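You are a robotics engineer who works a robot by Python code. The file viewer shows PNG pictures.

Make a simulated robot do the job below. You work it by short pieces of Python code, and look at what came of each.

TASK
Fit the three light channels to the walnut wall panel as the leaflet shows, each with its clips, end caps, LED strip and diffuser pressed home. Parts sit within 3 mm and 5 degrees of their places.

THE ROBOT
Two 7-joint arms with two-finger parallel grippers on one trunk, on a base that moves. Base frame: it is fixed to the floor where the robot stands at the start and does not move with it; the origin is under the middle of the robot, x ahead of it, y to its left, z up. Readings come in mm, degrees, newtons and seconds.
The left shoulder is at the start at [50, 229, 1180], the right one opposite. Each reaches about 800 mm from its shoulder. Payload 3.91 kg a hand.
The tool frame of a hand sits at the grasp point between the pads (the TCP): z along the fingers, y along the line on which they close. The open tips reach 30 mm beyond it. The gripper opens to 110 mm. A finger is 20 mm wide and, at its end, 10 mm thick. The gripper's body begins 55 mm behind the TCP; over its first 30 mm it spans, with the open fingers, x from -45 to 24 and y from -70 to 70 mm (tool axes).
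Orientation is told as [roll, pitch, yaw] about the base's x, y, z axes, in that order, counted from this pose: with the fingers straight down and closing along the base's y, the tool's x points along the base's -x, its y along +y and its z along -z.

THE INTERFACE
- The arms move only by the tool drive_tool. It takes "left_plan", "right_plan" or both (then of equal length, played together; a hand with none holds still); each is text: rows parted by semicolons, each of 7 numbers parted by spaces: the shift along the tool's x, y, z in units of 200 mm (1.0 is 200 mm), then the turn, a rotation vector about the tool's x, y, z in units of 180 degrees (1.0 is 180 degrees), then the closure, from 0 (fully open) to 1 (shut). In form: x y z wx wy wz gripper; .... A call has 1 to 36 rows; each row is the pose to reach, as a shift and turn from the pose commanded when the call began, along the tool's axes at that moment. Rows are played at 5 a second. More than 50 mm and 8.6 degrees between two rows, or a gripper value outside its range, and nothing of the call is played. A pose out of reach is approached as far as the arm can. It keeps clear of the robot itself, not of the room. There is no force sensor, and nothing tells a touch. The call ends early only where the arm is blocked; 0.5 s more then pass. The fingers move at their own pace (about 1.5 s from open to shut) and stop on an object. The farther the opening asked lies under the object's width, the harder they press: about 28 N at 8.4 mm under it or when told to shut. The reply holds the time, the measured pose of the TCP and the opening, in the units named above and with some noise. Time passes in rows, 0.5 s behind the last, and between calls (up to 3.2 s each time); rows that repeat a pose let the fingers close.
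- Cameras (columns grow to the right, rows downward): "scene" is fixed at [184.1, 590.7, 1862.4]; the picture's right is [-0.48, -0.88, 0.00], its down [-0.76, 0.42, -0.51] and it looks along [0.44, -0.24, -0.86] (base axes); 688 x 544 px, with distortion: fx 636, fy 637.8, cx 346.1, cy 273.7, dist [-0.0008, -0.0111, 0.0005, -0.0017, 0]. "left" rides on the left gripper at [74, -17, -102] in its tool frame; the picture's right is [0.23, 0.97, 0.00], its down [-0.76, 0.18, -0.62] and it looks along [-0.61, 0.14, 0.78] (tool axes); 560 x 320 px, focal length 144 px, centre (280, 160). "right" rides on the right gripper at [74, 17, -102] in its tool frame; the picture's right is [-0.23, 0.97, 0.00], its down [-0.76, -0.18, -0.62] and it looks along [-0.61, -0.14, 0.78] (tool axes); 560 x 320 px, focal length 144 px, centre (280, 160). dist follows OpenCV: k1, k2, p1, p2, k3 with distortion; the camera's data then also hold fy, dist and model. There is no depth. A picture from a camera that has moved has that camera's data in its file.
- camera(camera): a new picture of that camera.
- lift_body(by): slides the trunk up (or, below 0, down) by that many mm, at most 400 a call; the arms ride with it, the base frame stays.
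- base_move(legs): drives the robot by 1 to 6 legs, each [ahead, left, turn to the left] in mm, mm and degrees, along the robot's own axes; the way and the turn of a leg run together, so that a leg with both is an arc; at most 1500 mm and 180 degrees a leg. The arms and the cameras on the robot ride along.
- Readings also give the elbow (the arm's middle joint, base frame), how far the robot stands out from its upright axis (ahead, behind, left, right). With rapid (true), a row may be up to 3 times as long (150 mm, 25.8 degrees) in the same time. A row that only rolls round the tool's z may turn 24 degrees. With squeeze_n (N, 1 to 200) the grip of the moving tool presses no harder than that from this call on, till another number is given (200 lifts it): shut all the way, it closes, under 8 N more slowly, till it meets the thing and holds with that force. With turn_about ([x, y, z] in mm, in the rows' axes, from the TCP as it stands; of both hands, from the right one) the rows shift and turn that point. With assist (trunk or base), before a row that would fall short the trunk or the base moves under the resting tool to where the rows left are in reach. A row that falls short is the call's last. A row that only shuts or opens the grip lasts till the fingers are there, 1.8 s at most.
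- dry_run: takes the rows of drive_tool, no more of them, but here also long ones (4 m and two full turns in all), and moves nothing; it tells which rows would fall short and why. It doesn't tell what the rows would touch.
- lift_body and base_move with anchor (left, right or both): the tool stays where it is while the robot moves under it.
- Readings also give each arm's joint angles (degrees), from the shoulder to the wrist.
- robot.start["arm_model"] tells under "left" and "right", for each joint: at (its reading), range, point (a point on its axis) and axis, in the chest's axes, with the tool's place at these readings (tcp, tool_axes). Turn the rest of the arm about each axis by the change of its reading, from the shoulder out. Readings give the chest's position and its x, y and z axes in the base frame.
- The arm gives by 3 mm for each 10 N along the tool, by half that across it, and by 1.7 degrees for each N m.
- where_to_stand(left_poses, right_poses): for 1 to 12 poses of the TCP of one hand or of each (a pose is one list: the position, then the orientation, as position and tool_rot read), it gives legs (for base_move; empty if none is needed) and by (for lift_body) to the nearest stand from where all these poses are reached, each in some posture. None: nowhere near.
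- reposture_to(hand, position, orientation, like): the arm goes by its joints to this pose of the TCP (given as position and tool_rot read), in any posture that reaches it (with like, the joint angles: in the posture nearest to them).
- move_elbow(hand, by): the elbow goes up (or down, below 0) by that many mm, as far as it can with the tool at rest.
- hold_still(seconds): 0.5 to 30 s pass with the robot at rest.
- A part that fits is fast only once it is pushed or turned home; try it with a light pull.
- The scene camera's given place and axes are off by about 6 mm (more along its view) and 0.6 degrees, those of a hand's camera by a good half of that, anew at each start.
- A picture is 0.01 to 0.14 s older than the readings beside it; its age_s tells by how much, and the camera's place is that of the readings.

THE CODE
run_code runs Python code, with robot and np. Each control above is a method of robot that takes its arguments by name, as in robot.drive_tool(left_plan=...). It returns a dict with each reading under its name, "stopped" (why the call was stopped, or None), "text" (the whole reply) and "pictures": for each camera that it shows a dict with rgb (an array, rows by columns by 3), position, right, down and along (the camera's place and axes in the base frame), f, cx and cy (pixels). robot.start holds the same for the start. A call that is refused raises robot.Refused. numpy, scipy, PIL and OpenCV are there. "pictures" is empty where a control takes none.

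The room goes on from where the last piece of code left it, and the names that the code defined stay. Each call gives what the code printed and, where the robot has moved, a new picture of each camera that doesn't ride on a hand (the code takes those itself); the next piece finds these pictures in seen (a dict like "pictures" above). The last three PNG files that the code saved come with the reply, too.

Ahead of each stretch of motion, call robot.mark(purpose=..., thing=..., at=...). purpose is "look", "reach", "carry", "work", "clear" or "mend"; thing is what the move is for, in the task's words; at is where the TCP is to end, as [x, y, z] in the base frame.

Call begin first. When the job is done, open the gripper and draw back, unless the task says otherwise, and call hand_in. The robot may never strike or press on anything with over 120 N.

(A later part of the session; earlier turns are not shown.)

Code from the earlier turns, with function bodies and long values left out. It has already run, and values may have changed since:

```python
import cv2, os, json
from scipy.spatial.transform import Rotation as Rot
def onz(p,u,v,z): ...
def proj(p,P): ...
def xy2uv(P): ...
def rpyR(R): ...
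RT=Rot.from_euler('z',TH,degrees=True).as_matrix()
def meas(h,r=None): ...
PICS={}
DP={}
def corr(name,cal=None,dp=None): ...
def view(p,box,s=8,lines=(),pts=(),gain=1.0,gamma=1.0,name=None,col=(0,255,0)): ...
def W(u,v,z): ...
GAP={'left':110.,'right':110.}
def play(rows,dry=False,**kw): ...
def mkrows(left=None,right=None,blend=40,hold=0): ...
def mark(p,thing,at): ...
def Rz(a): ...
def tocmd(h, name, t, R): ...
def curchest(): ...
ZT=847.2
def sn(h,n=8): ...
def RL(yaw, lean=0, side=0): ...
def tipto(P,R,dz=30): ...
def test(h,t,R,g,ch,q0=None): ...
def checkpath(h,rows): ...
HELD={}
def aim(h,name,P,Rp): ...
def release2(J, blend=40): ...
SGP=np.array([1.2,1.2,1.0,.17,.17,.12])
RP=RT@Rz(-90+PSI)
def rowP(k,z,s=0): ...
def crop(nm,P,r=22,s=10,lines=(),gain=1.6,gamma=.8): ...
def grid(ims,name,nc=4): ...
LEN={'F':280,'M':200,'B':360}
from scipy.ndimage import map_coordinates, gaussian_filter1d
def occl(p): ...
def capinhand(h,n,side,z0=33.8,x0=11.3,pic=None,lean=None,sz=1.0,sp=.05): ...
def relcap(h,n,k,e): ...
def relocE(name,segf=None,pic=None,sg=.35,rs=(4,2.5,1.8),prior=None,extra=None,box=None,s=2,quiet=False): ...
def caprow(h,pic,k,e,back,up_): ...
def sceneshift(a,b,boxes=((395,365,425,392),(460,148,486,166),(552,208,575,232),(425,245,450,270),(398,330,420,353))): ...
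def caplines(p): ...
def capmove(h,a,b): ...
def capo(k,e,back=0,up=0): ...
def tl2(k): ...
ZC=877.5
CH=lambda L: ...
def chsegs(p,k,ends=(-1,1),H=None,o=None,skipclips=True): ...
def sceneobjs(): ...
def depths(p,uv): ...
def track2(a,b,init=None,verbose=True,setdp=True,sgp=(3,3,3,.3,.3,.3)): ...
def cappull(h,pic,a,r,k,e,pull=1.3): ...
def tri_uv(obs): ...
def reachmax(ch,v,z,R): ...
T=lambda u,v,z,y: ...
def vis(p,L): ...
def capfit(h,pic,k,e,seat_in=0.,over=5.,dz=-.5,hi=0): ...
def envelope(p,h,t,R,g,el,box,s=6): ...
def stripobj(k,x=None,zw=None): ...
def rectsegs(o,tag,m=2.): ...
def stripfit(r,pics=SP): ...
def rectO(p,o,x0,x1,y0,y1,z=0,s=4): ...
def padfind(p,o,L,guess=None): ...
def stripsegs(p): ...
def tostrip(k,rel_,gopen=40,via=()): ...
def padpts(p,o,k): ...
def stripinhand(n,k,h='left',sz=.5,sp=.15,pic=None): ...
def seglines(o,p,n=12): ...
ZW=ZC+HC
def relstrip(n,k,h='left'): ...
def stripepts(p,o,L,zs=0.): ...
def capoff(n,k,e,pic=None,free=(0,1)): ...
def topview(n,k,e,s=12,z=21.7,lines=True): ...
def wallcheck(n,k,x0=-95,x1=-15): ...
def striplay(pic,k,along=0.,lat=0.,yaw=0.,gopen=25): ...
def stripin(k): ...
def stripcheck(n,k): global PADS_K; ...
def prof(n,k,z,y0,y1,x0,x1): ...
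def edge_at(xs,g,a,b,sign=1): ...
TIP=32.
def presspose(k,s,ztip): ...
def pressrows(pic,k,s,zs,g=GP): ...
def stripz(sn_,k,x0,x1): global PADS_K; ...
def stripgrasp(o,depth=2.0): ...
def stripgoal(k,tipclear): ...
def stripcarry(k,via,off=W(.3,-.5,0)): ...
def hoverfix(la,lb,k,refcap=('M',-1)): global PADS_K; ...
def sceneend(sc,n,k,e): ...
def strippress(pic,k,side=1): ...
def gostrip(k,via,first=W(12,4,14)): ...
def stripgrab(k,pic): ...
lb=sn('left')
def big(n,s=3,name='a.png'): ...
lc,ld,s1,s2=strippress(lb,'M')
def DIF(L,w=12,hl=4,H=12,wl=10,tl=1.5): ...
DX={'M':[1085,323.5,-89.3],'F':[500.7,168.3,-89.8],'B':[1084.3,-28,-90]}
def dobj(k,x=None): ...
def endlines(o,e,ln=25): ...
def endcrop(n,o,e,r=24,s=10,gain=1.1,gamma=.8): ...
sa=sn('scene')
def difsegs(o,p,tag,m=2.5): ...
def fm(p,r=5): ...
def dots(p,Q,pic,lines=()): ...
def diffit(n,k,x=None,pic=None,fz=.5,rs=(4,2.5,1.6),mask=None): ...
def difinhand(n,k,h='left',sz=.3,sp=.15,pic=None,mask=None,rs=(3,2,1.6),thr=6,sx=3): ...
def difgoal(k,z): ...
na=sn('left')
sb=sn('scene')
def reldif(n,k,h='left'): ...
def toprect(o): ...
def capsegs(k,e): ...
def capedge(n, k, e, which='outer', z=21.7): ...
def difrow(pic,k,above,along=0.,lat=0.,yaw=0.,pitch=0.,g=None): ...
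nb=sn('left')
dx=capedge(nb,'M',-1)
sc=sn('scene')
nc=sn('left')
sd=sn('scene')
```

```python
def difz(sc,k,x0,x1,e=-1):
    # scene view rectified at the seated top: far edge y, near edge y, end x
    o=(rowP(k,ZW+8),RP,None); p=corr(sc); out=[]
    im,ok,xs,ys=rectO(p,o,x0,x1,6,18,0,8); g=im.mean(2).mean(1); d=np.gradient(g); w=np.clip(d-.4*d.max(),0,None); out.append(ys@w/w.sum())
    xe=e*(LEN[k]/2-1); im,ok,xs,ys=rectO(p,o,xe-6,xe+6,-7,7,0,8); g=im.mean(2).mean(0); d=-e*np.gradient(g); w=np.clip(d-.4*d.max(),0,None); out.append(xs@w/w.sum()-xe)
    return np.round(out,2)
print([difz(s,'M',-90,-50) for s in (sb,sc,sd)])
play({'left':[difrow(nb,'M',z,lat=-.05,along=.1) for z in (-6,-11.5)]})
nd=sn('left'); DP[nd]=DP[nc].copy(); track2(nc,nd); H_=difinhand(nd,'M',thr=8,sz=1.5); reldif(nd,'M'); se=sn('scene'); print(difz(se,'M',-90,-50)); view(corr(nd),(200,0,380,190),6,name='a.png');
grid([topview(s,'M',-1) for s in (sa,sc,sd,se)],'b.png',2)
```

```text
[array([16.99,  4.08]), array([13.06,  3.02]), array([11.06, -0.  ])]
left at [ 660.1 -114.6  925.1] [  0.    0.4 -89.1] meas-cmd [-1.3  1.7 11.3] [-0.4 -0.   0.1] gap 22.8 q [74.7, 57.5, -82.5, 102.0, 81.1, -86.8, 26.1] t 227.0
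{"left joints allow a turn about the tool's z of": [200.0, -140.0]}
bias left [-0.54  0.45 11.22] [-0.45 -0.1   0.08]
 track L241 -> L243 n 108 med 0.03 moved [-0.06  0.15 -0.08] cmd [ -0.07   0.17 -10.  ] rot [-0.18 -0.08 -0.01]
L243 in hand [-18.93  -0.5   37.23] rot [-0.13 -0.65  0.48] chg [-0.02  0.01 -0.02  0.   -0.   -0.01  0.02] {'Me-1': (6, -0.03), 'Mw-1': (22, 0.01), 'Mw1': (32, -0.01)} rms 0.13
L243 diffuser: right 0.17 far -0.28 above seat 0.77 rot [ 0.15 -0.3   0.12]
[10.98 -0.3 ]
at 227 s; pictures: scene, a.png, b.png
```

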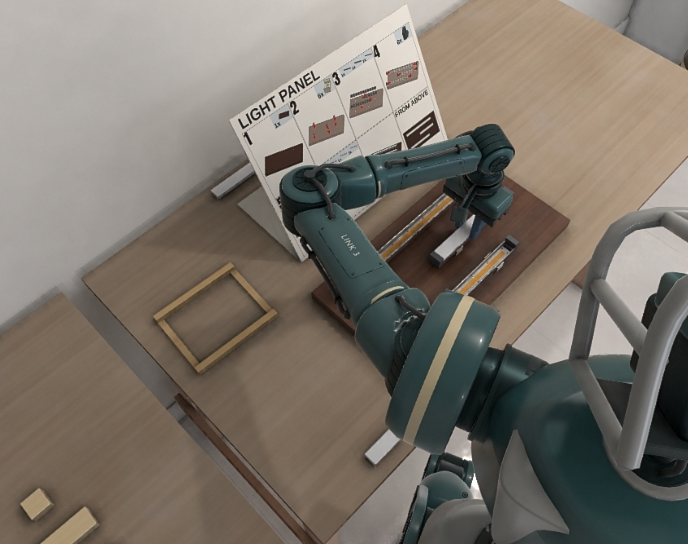

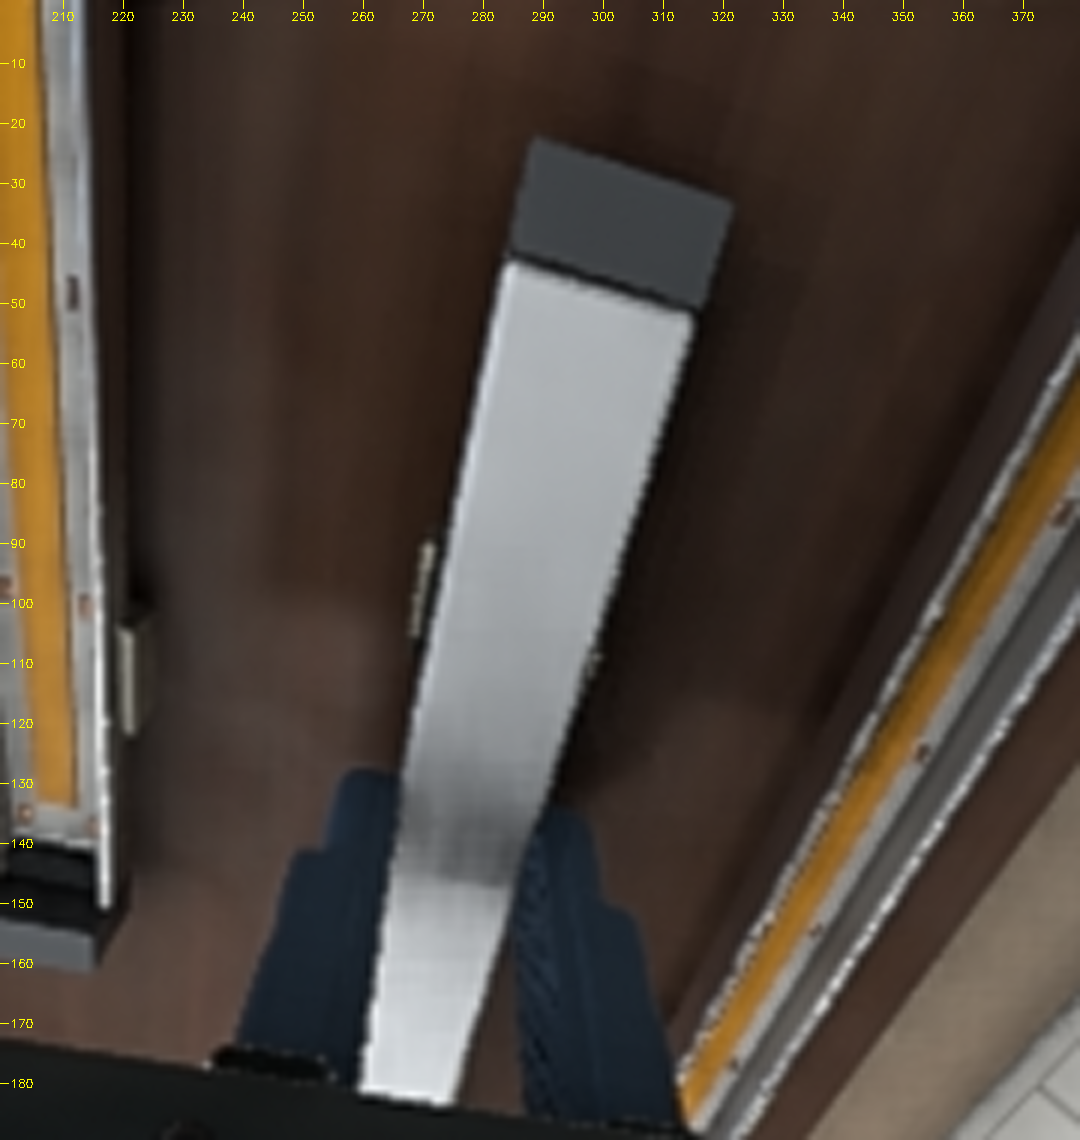

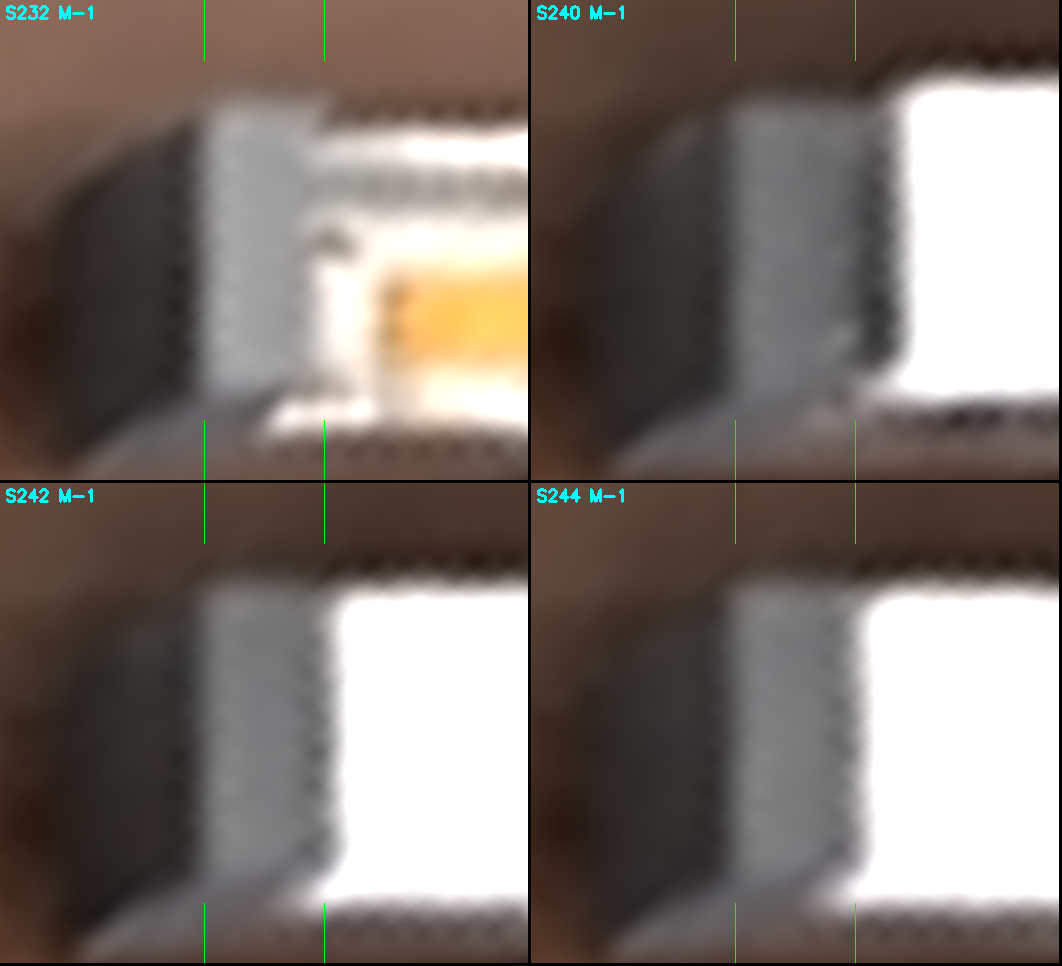

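```python
mark('work','short diffuser',difrow(nb,'M',.8)[0])
play({'left':[difrow(nb,'M',z,lat=-.05,along=.1) for z in (-1,3.2)]})
ne=sn('left'); DP[ne]=DP[nd].copy(); track2(nd,ne); H_=difinhand(ne,'M',thr=8,sz=1.5); reldif(ne,'M'); sf=sn('scene'); print(difz(sf,'M',-90,-50))
```

```text
left at [ 660.1 -114.7  925.2] [ -0.1   0.5 -89.1] meas-cmd [-1.3  1.6 -3.3] [-0.3  0.1  0.1] gap 22.8 q [74.9, 57.8, -82.3, 102.6, 81.3, -87.2, 26.5] t 227.6
{"left joints allow a turn about the tool's z of": [200.0, -140.0]}
bias left [-0.76  0.59 -2.69] [-0.29  0.01  0.15]
 track L243 -> L245 n 118 med 0.03 moved [ 0.05 -0.07  0.07] cmd [ 0.   0.  14.7] rot [0.14 0.1  0.02]
L245 in hand [-18.91  -0.5   37.29] rot [-0.14 -0.65  0.49] chg [-0.01  0.01  0.04 -0.   -0.   -0.    0.03] {'Me-1': (6, -0.03), 'Mw-1': (22, 0.01), 'Mw1': (32, -0.02)} rms 0.14
L245 diffuser: right 0.15 far -0.29 above seat 0.80 rot [ 0.05 -0.15  0.14]
[11.01  0.01]
at 228 s; pictures: scene
```

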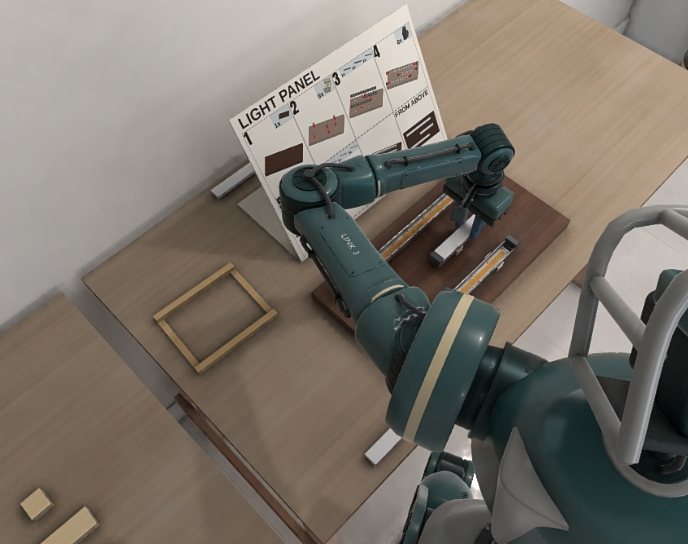

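```python
for n in('L187','L185','L118'): x=diffit(n,'B',fz=.01)
p=corr('L187'); print('plate',xy2uv(onz(p,313,148,ZT+3)).round(1),xy2uv(onz(p,424,241,ZT+3)).round(1),'prop',xy2uv(onz(p,346,184,ZT+3)).round(1),'edge',xy2uv(onz(p,380,93,ZT)).round(1))
p=corr('L185'); big('L185',3,'a.png')
ch=curchest(); q0=np.array([85,80,-110,30,120,-75,-80.])
for v0 in (138,125):
  for ln in (10,15,20,25,30):
    R=RL(-90,ln); t=tipto(W(1065,v0,ZT+3+10*np.sin(np.radians(ln))),R,TIP); print(v0,ln,test('left',t,R,76,ch,q0))
for ln in (15,20):
  for u,v in((1030,372),(1035,372),(1040,365),(1060,260)):
    R=RL(-84,ln); t=tipto(W(u,v,ZT+9),R,TIP); print(u,v,ln,test('left',t,R,24,ch,q0))
for v in (190,200,210,220): R=RL(-84,0); print(v,test('left',W(1048,v,885),R,40,ch,q0))
```

```text
L187 B [1084.96  -28.4   -89.91   -0.  ] {'Be-1': (6, -0.04), 'Be1': (6, -0.14), 'Bw-1': (88, -0.17), 'Bw1': (88, -0.13)}
L185 B [1084.66  -28.32  -89.89   -0.  ] {'Be-1': (6, 0.05), 'Be1': (6, 0.15), 'Bw-1': (88, -0.11), 'Bw1': (88, -0.08)}
L118 B [1084.13  -28.    -90.07   -0.  ] {'Be-1': (6, -0.0), 'Be1': (5, -0.29), 'Bw-1': (57, -0.54), 'Bw1': (88, -0.24)}
plate [1038.5  131.1  850.2] [1035.  -285.5  850.2] prop [1028.2   45.9  850.2] edge [1116.2  131.8  847.2]
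138 10 ([77, 75, -111, 27, 129, -69, -74], 0, {'leaf': 17, 'wall': 13, 'low': 5})
138 15 ([72, 78, -103, 29, 131, -68, -77], 0, {'leaf': 35, 'wall': 13, 'low': 5})
138 20 ([60, 79, -86, 29, 131, -68, -80], 0, {'leaf': 52, 'wall': 13, 'low': 5})
138 25 ([44, 80, -66, 28, 131, -69, -83], 0, {'leaf': 68, 'wall': 13, 'low': 5})
138 30 ([31, 79, -48, 27, 131, -70, -86], 0, {'leaf': 78, 'wall': 13, 'low': 5})
125 10 ([77, 73, -111, 25, 129, -70, -74], 0, {'leaf': 5, 'wall': 13, 'low': 5})
125 15 ([73, 76, -104, 27, 131, -68, -76], 0, {'leaf': 23, 'wall': 13, 'low': 5})
125 20 ([63, 78, -89, 28, 131, -68, -79], 0, {'leaf': 40, 'wall': 13, 'low': 5})
125 25 ([49, 79, -71, 28, 131, -68, -82], 0, {'leaf': 57, 'wall': 13, 'low': 5})
125 30 ([37, 78, -53, 27, 131, -69, -85], 0, {'leaf': 71, 'wall': 13, 'low': 5})
1030 372 15 ([92, 106, -124, 40, 131, -69, -90], 0, {'leaf': 223, 'wall': 46, 'low': 8})
1035 372 15 ([106, 107, -126, 37, 119, -73, -88], 0, {'leaf': 224, 'wall': 41, 'low': 8})
1040 365 15 ([108, 105, -129, 35, 121, -73, -89], 0, {'leaf': 219, 'wall': 36, 'low': 8})
1060 260 15 ([80, 92, -119, 37, 139, -65, -81], 0, {'leaf': 132, 'wall': 16, 'low': 8})
1030 372 20 ([125, 113, -119, 36, 100, -81, -89], 0, {'leaf': 230, 'wall': 47, 'low': 7})
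1035 372 20 ([133, 113, -118, 32, 92, -83, -90], 0, {'leaf': 231, 'wall': 42, 'low': 7})
1040 365 20 ([140, 112, -118, 30, 85, -85, -91], 0, {'leaf': 226, 'wall': 37, 'low': 7})
1060 260 20 ([79, 93, -122, 35, 149, -65, -87], 0, {'leaf': 141, 'wall': 17, 'low': 7})
190 ([85, 84, -114, 42, 112, -70, -58], 0, {'leaf': 30, 'wall': 26, 'low': 8})
200 ([85, 85, -114, 43, 112, -70, -59], 0, {'leaf': 39, 'wall': 26, 'low': 8})
210 ([86, 86, -115, 43, 112, -70, -60], 0, {'leaf': 48, 'wall': 26, 'low': 8})
220 ([86, 87, -115, 44, 112, -70, -60], 0, {'leaf': 56, 'wall': 26, 'low': 8})
at 228 s; pictures: a.png
```

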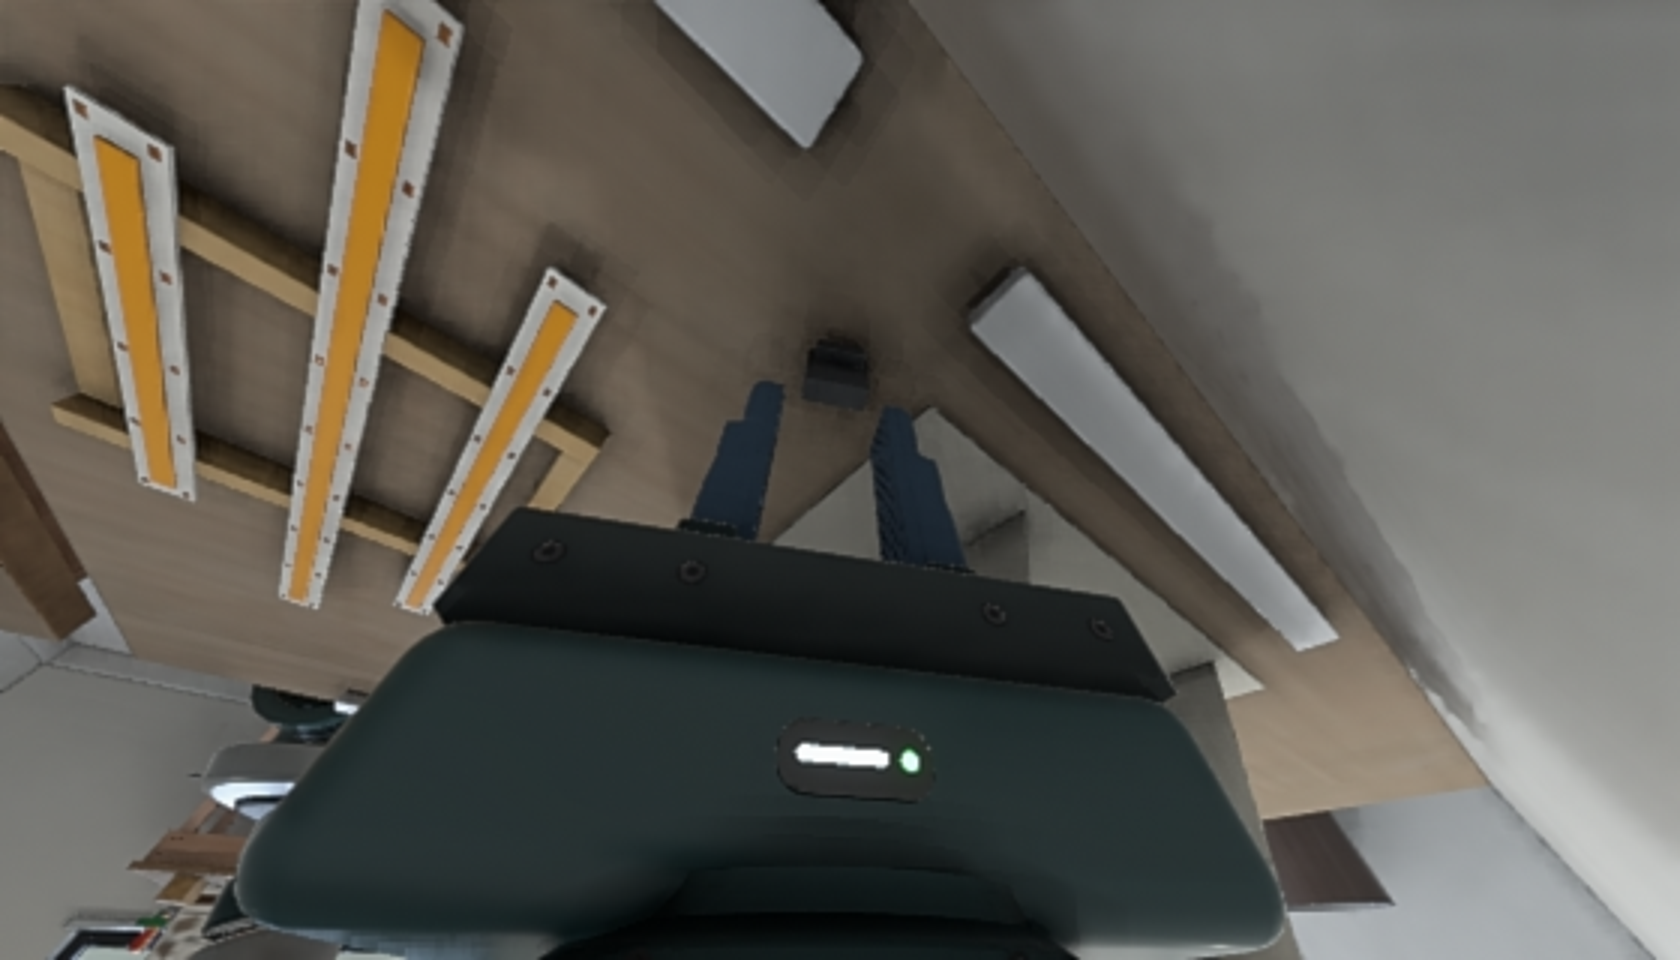

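```python
DX['B']=[1084.8,-28.3,-89.9]
Rg=RL(-89.9,17); th=tipto(W(1059,152,884),Rg,TIP); print(xy2uv(th))
t_,R_,g_=difrow(nb,'M',1.3,lat=-.5,along=.1)
rows=release2({'left':(t_,R_,36,[(t_+W(1,2,22),R_,None,20),(t_+W(20,50,50),None,None),(W(775,190,985),RL(-90,5),56),(W(960,250,950),RL(-90,14),72),(W(1050,200,930),Rg,72),(th,Rg,72,25)])},blend=55)
checkpath('left',rows['left']); print(len(rows['left'])); r=play(rows,dry=True)
for t,R,g in rows['left']: print(np.round(xy2uv(t)),end=' ')
tg=tipto(W(1065.5,139.5,ZT+6.2),Rg,TIP); r=play({'left':rows['left']+[(tg,Rg,72)]},dry=True); checkpath('left',rows['left']+[(tg,Rg,72)])
```

```text
[1058.98367089  161.3558803   914.60175219]
left path clearance {'leaf': 48, 'wall': 19, 'low': 36} ik err 0.0 q end [  84.   86. -109.   39.  126.  -69.  -74.]
20
every row is in reach
[ 661. -116.  927.] [ 661. -116.  927.] [ 661. -115.  937.] [669. -98. 958.] [683. -60. 975.] [698. -20. 978.] [713.  21. 979.] [728.  62. 981.] [743. 103. 982.] [758. 144. 983.] [782. 180. 982.] [818. 204. 977.] [859. 217. 969.] [900. 230. 961.] [941. 241. 953.] [983. 235. 945.] [1021.  216.  936.] [1050.  193.  927.] [1057.  171.  919.] [1059.  161.  915.] every row is in reach
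left path clearance {'leaf': 43, 'wall': 12, 'low': 5} ik err 0.0 q end [  70.   79. -101.   29.  133.  -68.  -78.]
at 228 s; pictures: scene
```

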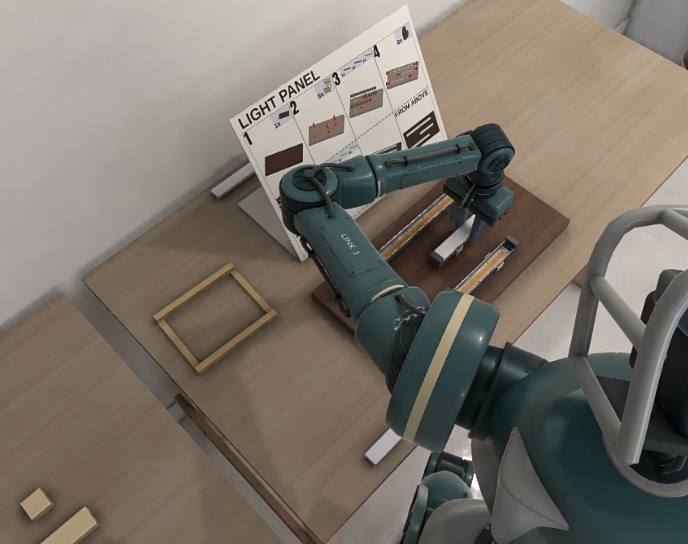

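```python
mark('clear','short diffuser',rows['left'][3][0]); play({'left':rows['left'][:4]}); HELD['left']=None; nf=sn('left')
mark('reach','long diffuser',th); play({'left':rows['left'][4:]})
oa=sn('left'); sg_=sn('scene'); p=corr(oa); print(np.round(xy2uv(p['tool'][0]),2),np.round(rpyR(RT.T@p['tool'][1]),2))
x=diffit(oa,'B',fz=.01); view(p,(0,0,560,320),3,seglines(dobj('B',x),p),name='a.png'); print(difz(sg_,'M',-90,-50),difz(sg_,'M',50,90,1))
grid([topview(sg_,'M',e) for e in(-1,1)],'b.png',2)
```

```text
left at [668.6 -95.9 956.8] [ -0.1   0.5 -89.1] meas-cmd [-0.   1.8 -1.5] [-0.3  0.1  0.1] gap 35.9 q [76.9, 62.1, -80.1, 106.8, 83.9, -90.6, 26.1] t 229.1
{"left joints allow a turn about the tool's z of": [190.0, -140.0]}
bias left [ 0.36  0.9  -1.01] [-0.27  0.02  0.14]
left at [1058.1  162.1  912.2] [ -0.1 -17.3 -90.1] meas-cmd [-0.9  0.8 -2.4] [-0.3  0.1 -0.2] gap 72.0 q [84.3, 85.9, -108.8, 39.0, 126.3, -69.0, -73.9] t 232.7
{"left joints allow a turn about the tool's z of": [90.0, -240.0]}
bias left [-0.69  0.47 -2.47] [-0.21  0.07 -0.19]
[1058.29  161.82  912.14] [ -0.08 -17.21 -90.07]
L248 B [1085.32  -31.05  -90.41   -0.  ] {'Be-1': (6, -0.01), 'Bw-1': (37, -0.45), 'Bw1': (30, -0.85)}
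[11.02  0.05] [11.06 -0.33]
at 233 s; pictures: scene, a.png, b.png
```

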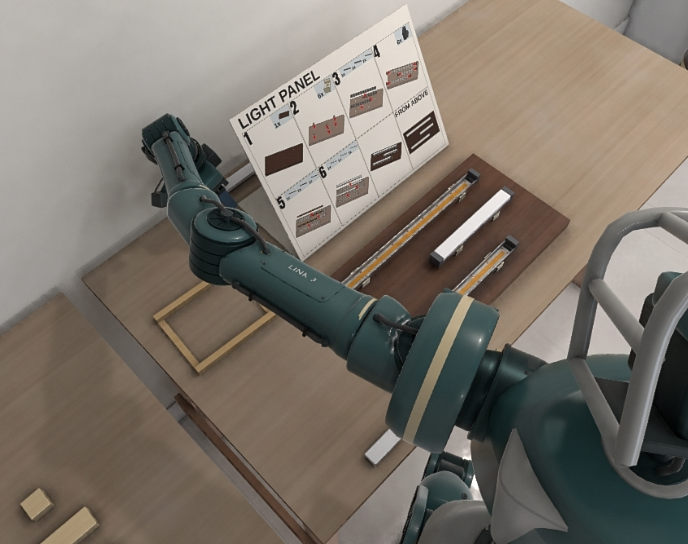

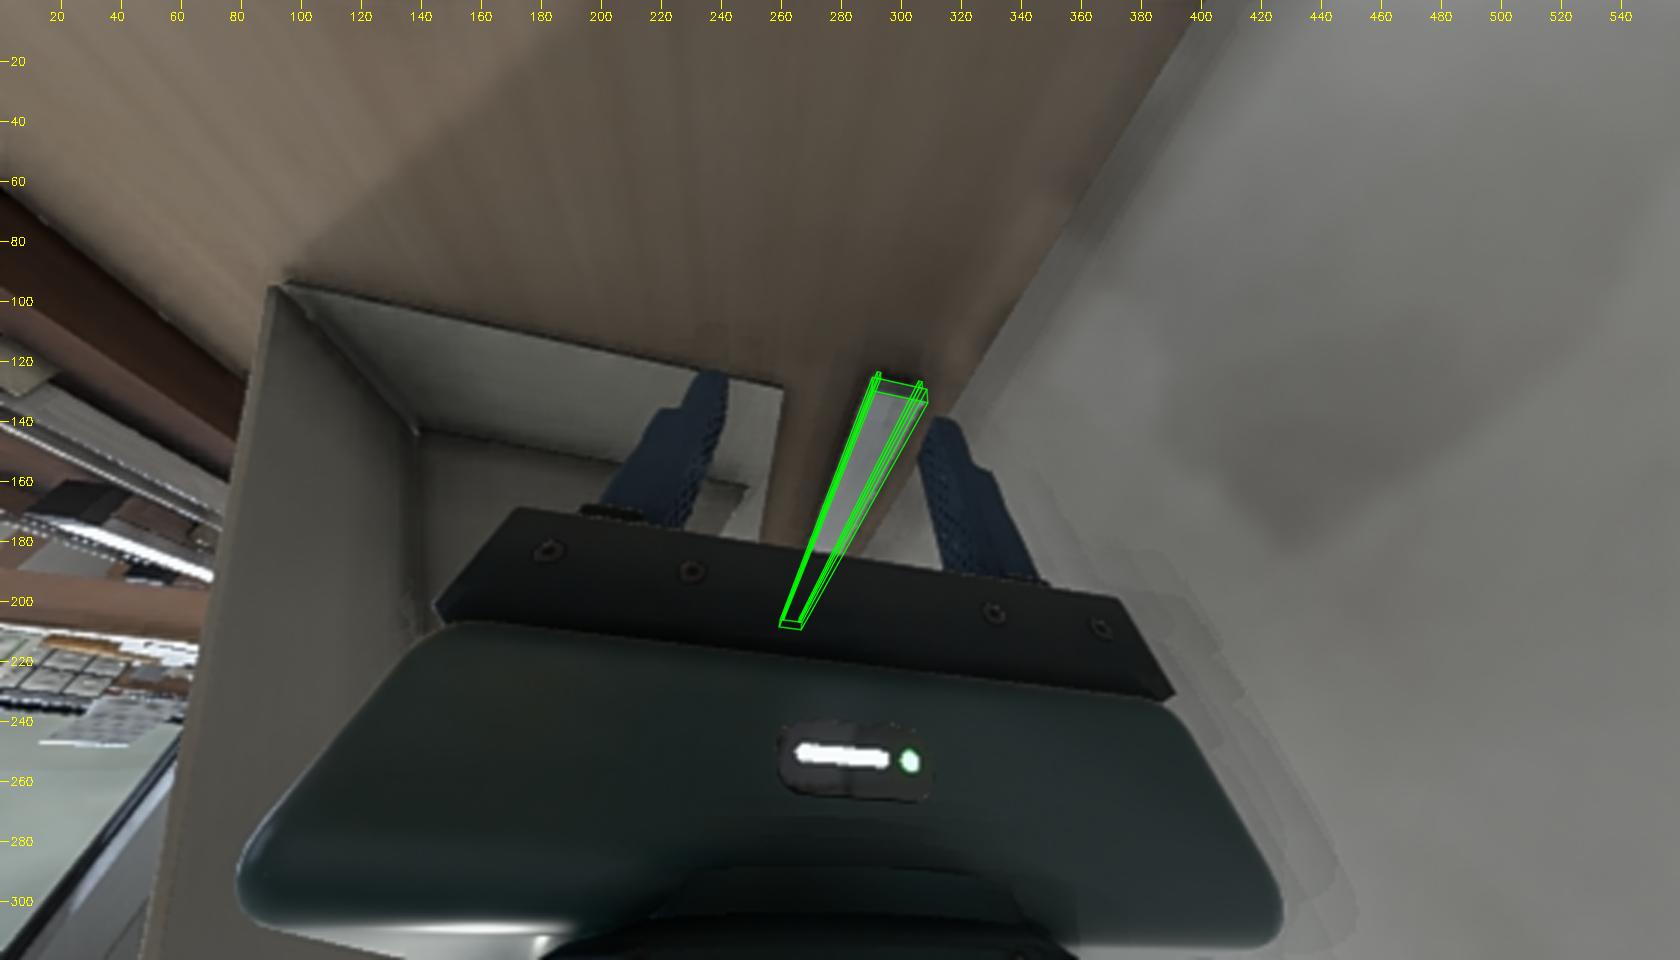

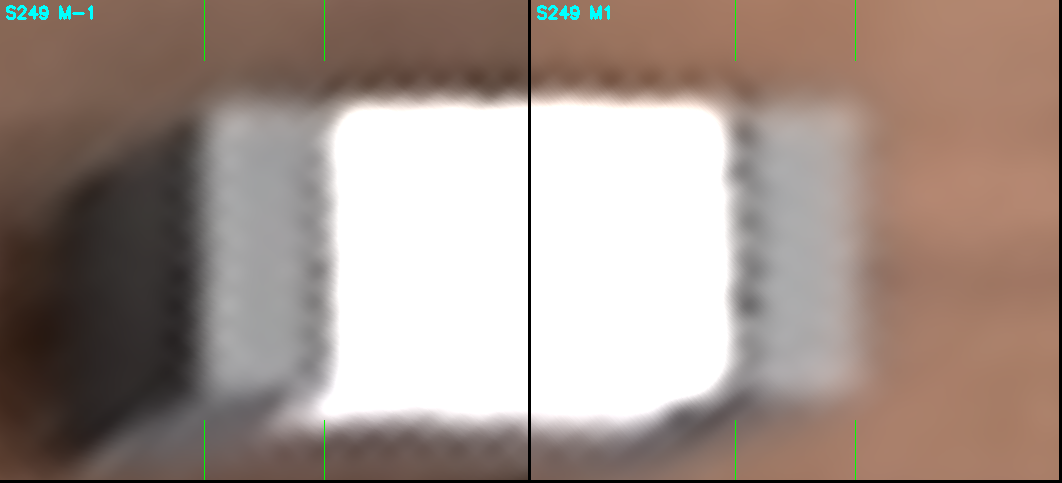

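```python
oa=sn('left',12); p=corr(oa); print(np.round(xy2uv(p['tool'][0]),2),np.round(rpyR(RT.T@p['tool'][1]),2))
Ps={'plate':W(1038.5,131,849.5),'leaf':W(846,133,849),'prop':W(1028,46,850),'end':W(1085,150.7,857)}
ims=[]
for k,P in Ps.items():
    for n in (oa,'L185','L118','L116'):
        try:
            q=proj(corr(n),P); im=crop(n,P,14,10,[(P-W(3,0,0),P+W(3,0,0)),(P-W(0,3,0),P+W(0,3,0))] if k!='end' else endlines(dobj('B'),-1),gain=1.8); ims.append(cv2.resize(im,(400,400)))
        except Exception as e: ims.append(np.zeros((400,400,3),np.uint8))
grid(ims,'a.png',4)
```

```text
bias left [-0.69  0.47 -2.47] [-0.21  0.07 -0.19]
[1058.29  161.82  912.14] [ -0.08 -17.21 -90.07]
at 233 s; pictures: a.png
```

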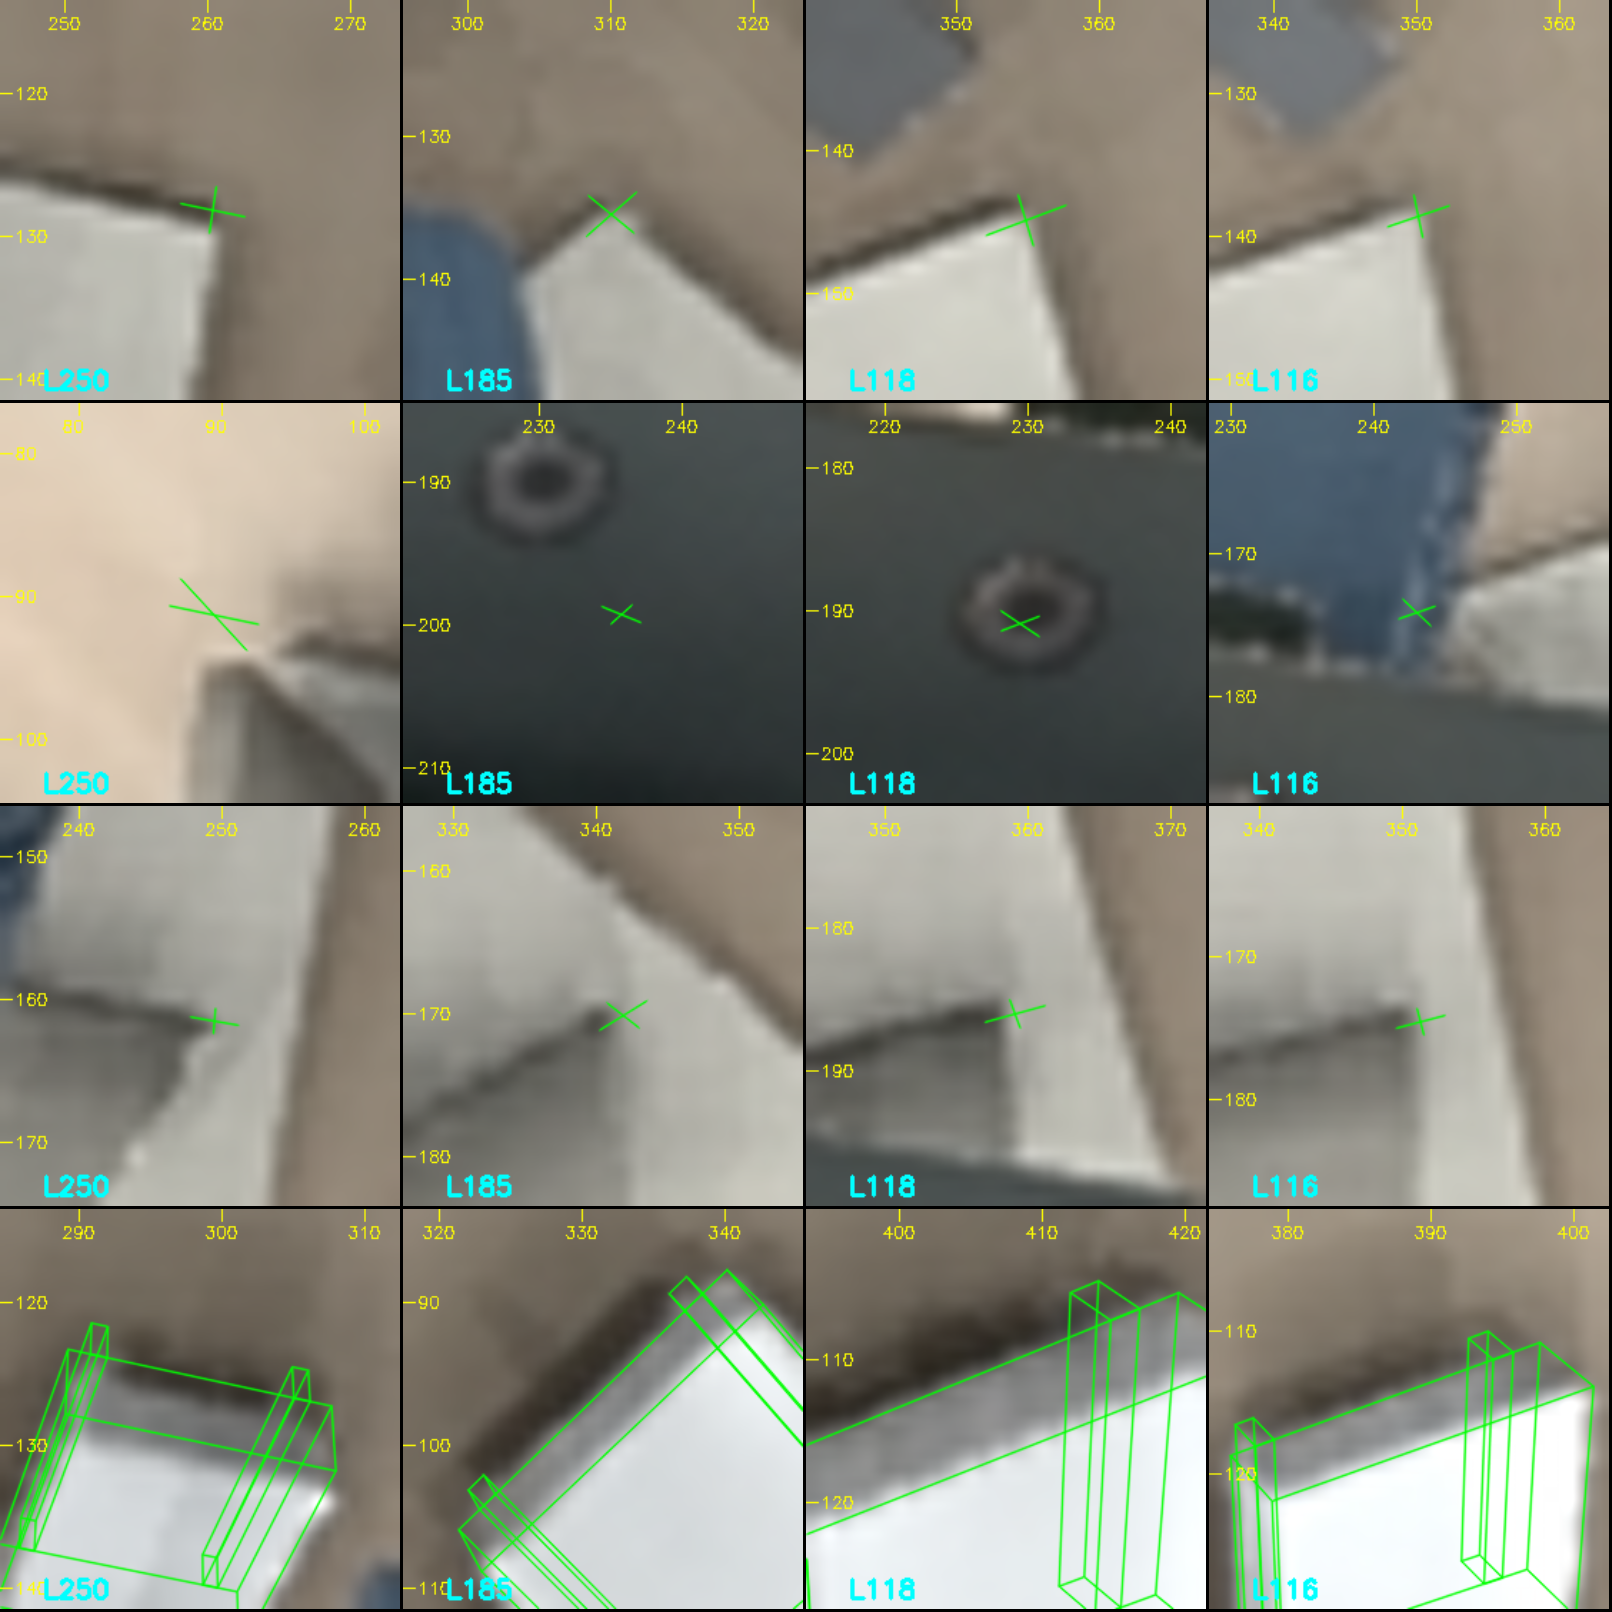

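```python
Pg=tipto(W(1065.5,137,ZT+6.2),Rg,TIP); tg,Rc=tocmd('left',oa,Pg,Rg); print(xy2uv(Pg),xy2uv(tg))
mark('reach','long diffuser',Pg)
rows=mkrows(left=[(tg+W(0,4,17),Rc,72,14),(tg,Rc,72,10)],blend=5); checkpath('left',rows['left']); play(rows)
ob_=sn('left'); DP[ob_]=DP.get(oa,np.zeros(6)).copy(); track2(oa,ob_); t,R=corr(ob_)['tool']; print('tip',xy2uv(t+R@[0,0,TIP]).round(1)); big(ob_)
```

```text
[1065.48367089  146.3558803   884.00175219] [1066.17287675  145.8878918   886.46718855]
left path clearance {'leaf': 40, 'wall': 12, 'low': 8} ik err 0.0 q end [  71.   79. -101.   30.  132.  -68.  -77.]
left at [1067.1  146.9  886.3] [  0.2 -17.  -89.6] meas-cmd [ 0.9  1.  -0.2] [-0.2 -0.1  0.2] gap 72.0 q [75.8, 78.7, -109.2, 29.6, 135.8, -67.1, -77.9] t 233.8
{"left joints allow a turn about the tool's z of": [90.0, -250.0]}
bias left [ 0.47 -0.21 -0.74] [-0.2  -0.11  0.12]
 track L250 -> L251 n 17 med 1.01 moved [  7.37 -16.25 -25.48] cmd [  7.19 -15.47 -28.13] rot [ 0.59 -0.53  0.67]
tip [1066.   136.4  856. ]
at 234 s; pictures: scene, a.png
```

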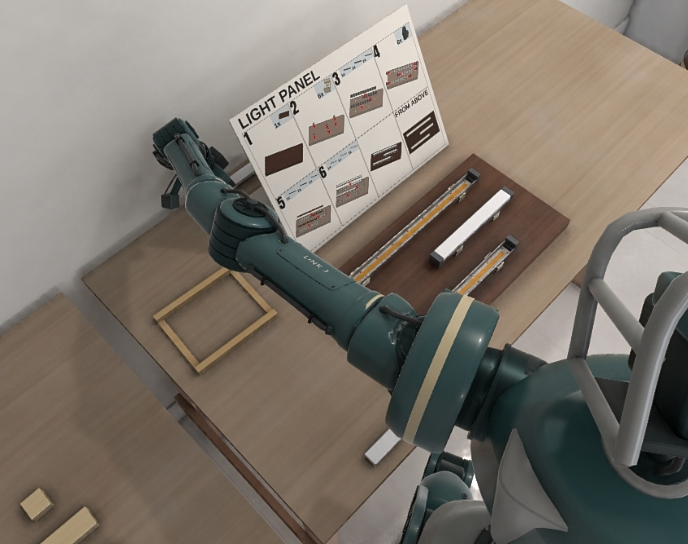

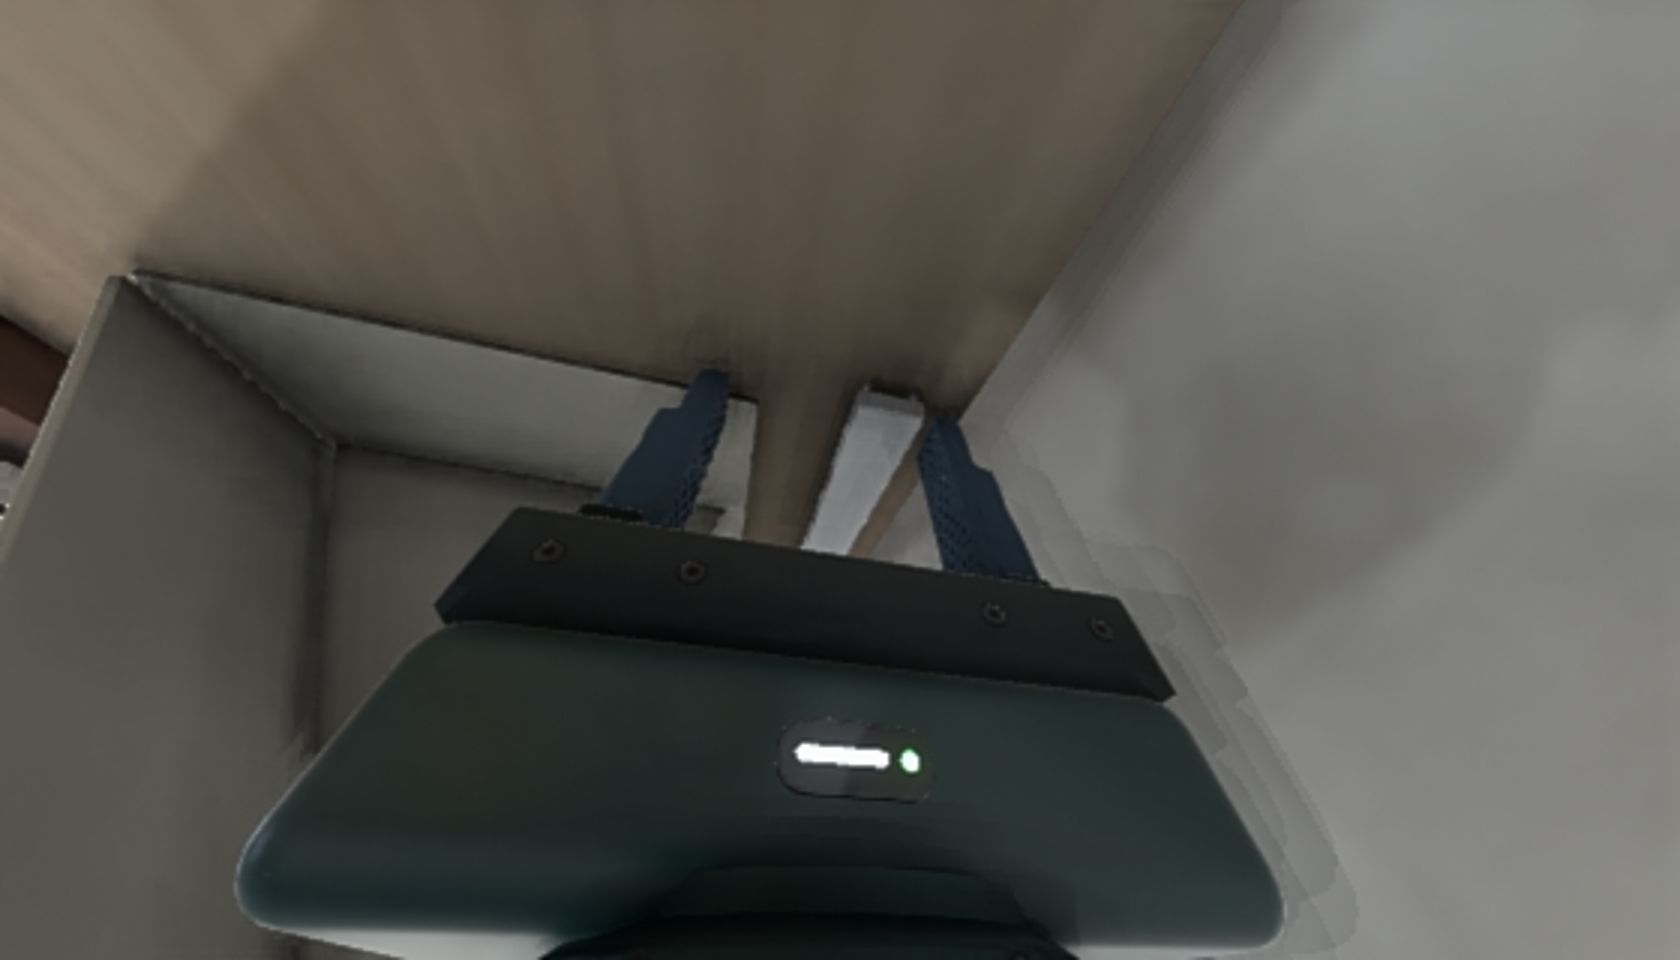

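```python
DP[ob_]=np.zeros(6); x=diffit(ob_,'B',fz=.01)
t1=tg+W(-.5,-1.5,-2.4)
play({'left':[(t1,Rc,60),(t1,Rc,44),(t1,Rc,28),(t1,Rc,12)]})
oc=sn('left'); t,R=corr(oc)['tool']; print('tip',xy2uv(t+R@[0,0,TIP]).round(1)); x=diffit(oc,'B',x=[1067,-31,-89.8],fz=.01,rs=(6,3,1.6)); p=corr(oc); view(p,(200,80,360,200),8,seglines(dobj('B',x),p),name='a.png',gain=1.4);
```

```text
L251 B [1086.66  -23.5   -89.95   -0.  ] {'Be-1': (6, 0.01), 'Bw-1': (29, -0.28), 'Bw1': (18, -0.64)}
left at [1065.2  144.9  882.4] [  0.2 -17.  -89.6] meas-cmd [-0.5  0.6 -1.7] [-0.2 -0.1  0.2] gap 23.0 q [75.4, 78.6, -109.2, 29.9, 135.9, -66.8, -77.8] t 235.3
{"left joints allow a turn about the tool's z of": [90.0, -250.0]}
bias left [-0.44  1.09 -1.18] [-0.09 -0.11  0.14]
tip [1065.4  136.2  852.3]
L252 B [1065.62  -23.52  -89.91   -0.  ] {'Be-1': (3, 0.01), 'Bw1': (12, 0.01)}
at 235 s; pictures: scene, a.png
```

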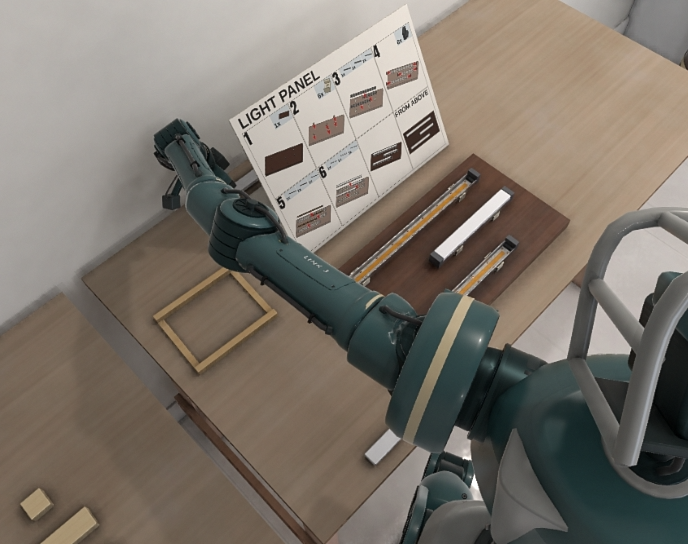

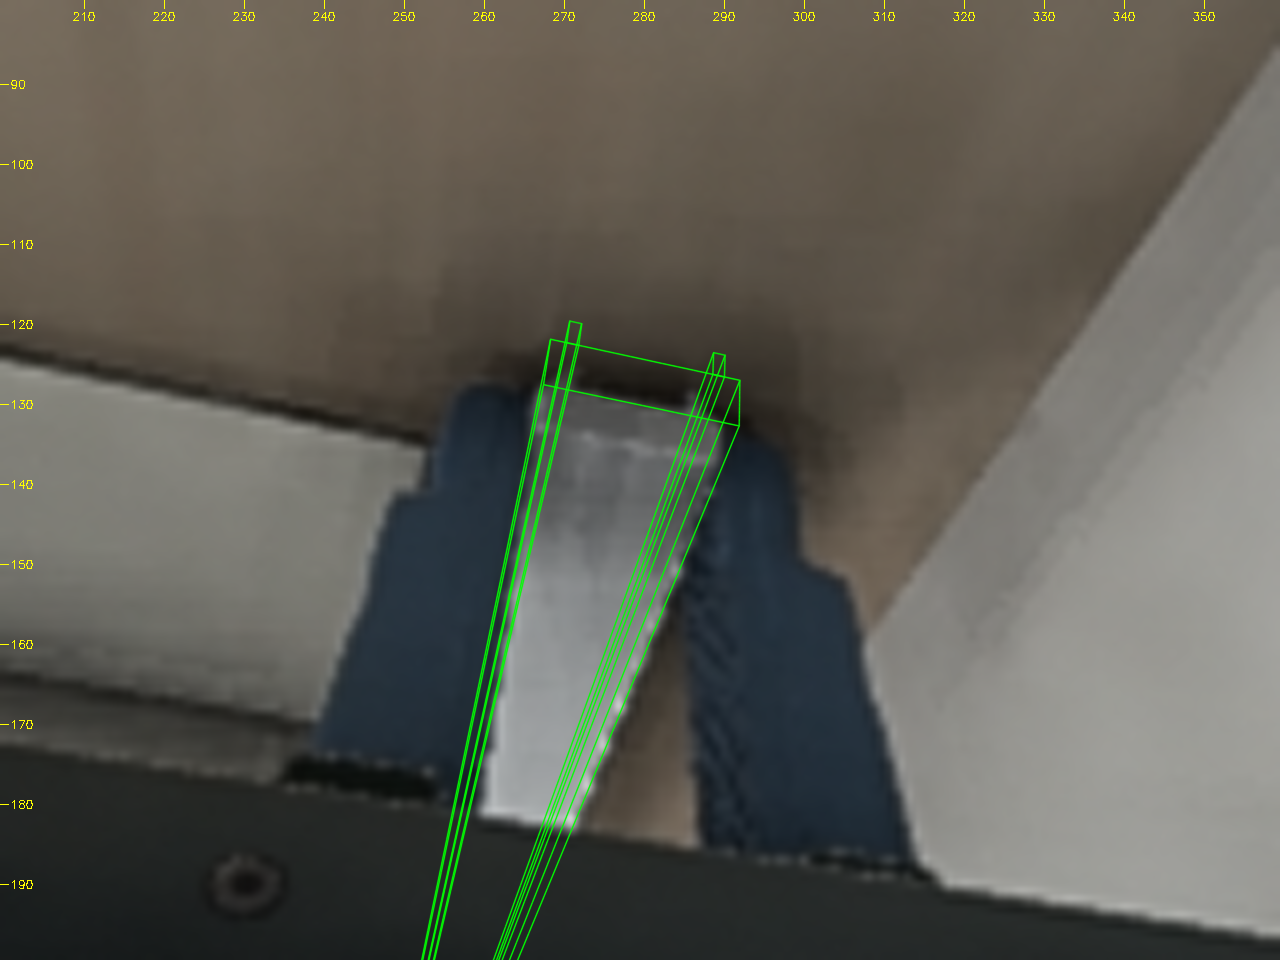

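```python
L_=[]
for n,p in PICS.items():
    if p.get('cam')=='scene' and 'state' in p:
        try: t=xy2uv(np.array(meas('left',p['state'])[0])); 
        except Exception as e: continue
        if int(n[1:])>170 and t[0]<800: L_.append((n,np.round(t).astype(int).tolist()))
print(L_)
sel=[n for n,t in L_ if abs(t[0]-735)<25][:1]+[n for n,t in L_ if abs(t[0]-735)<25][-1:]
grid([view(PICS[n],(260,80,580,340),3) for n in sel],'a.png',2)
```

```text
[('S172', [681, 194, 880]), ('S174', [585, -187, 951]), ('S184', [660, -24, 911]), ('S195', [736, -44, 927]), ('S197', [736, -44, 924]), ('S199', [660, -18, 912]), ('S200', [660, -18, 912]), ('S202', [660, -20, 912]), ('S205', [754, -43, 928]), ('S207', [751, -43, 915]), ('S209', [753, -42, 938]), ('S213', [585, -9, 927]), ('S215', [585, -10, 925]), ('S217', [602, -10, 916]), ('S219', [603, -8, 938]), ('S224', [661, -137, 929]), ('S226', [661, -134, 923]), ('S228', [680, -132, 915]), ('S230', [679, -133, 938]), ('S238', [662, -115, 942]), ('S240', [662, -117, 932]), ('S242', [660, -115, 925]), ('S244', [660, -115, 925]), ('S246', [660, -115, 925])]
at 235 s; pictures: a.png
```

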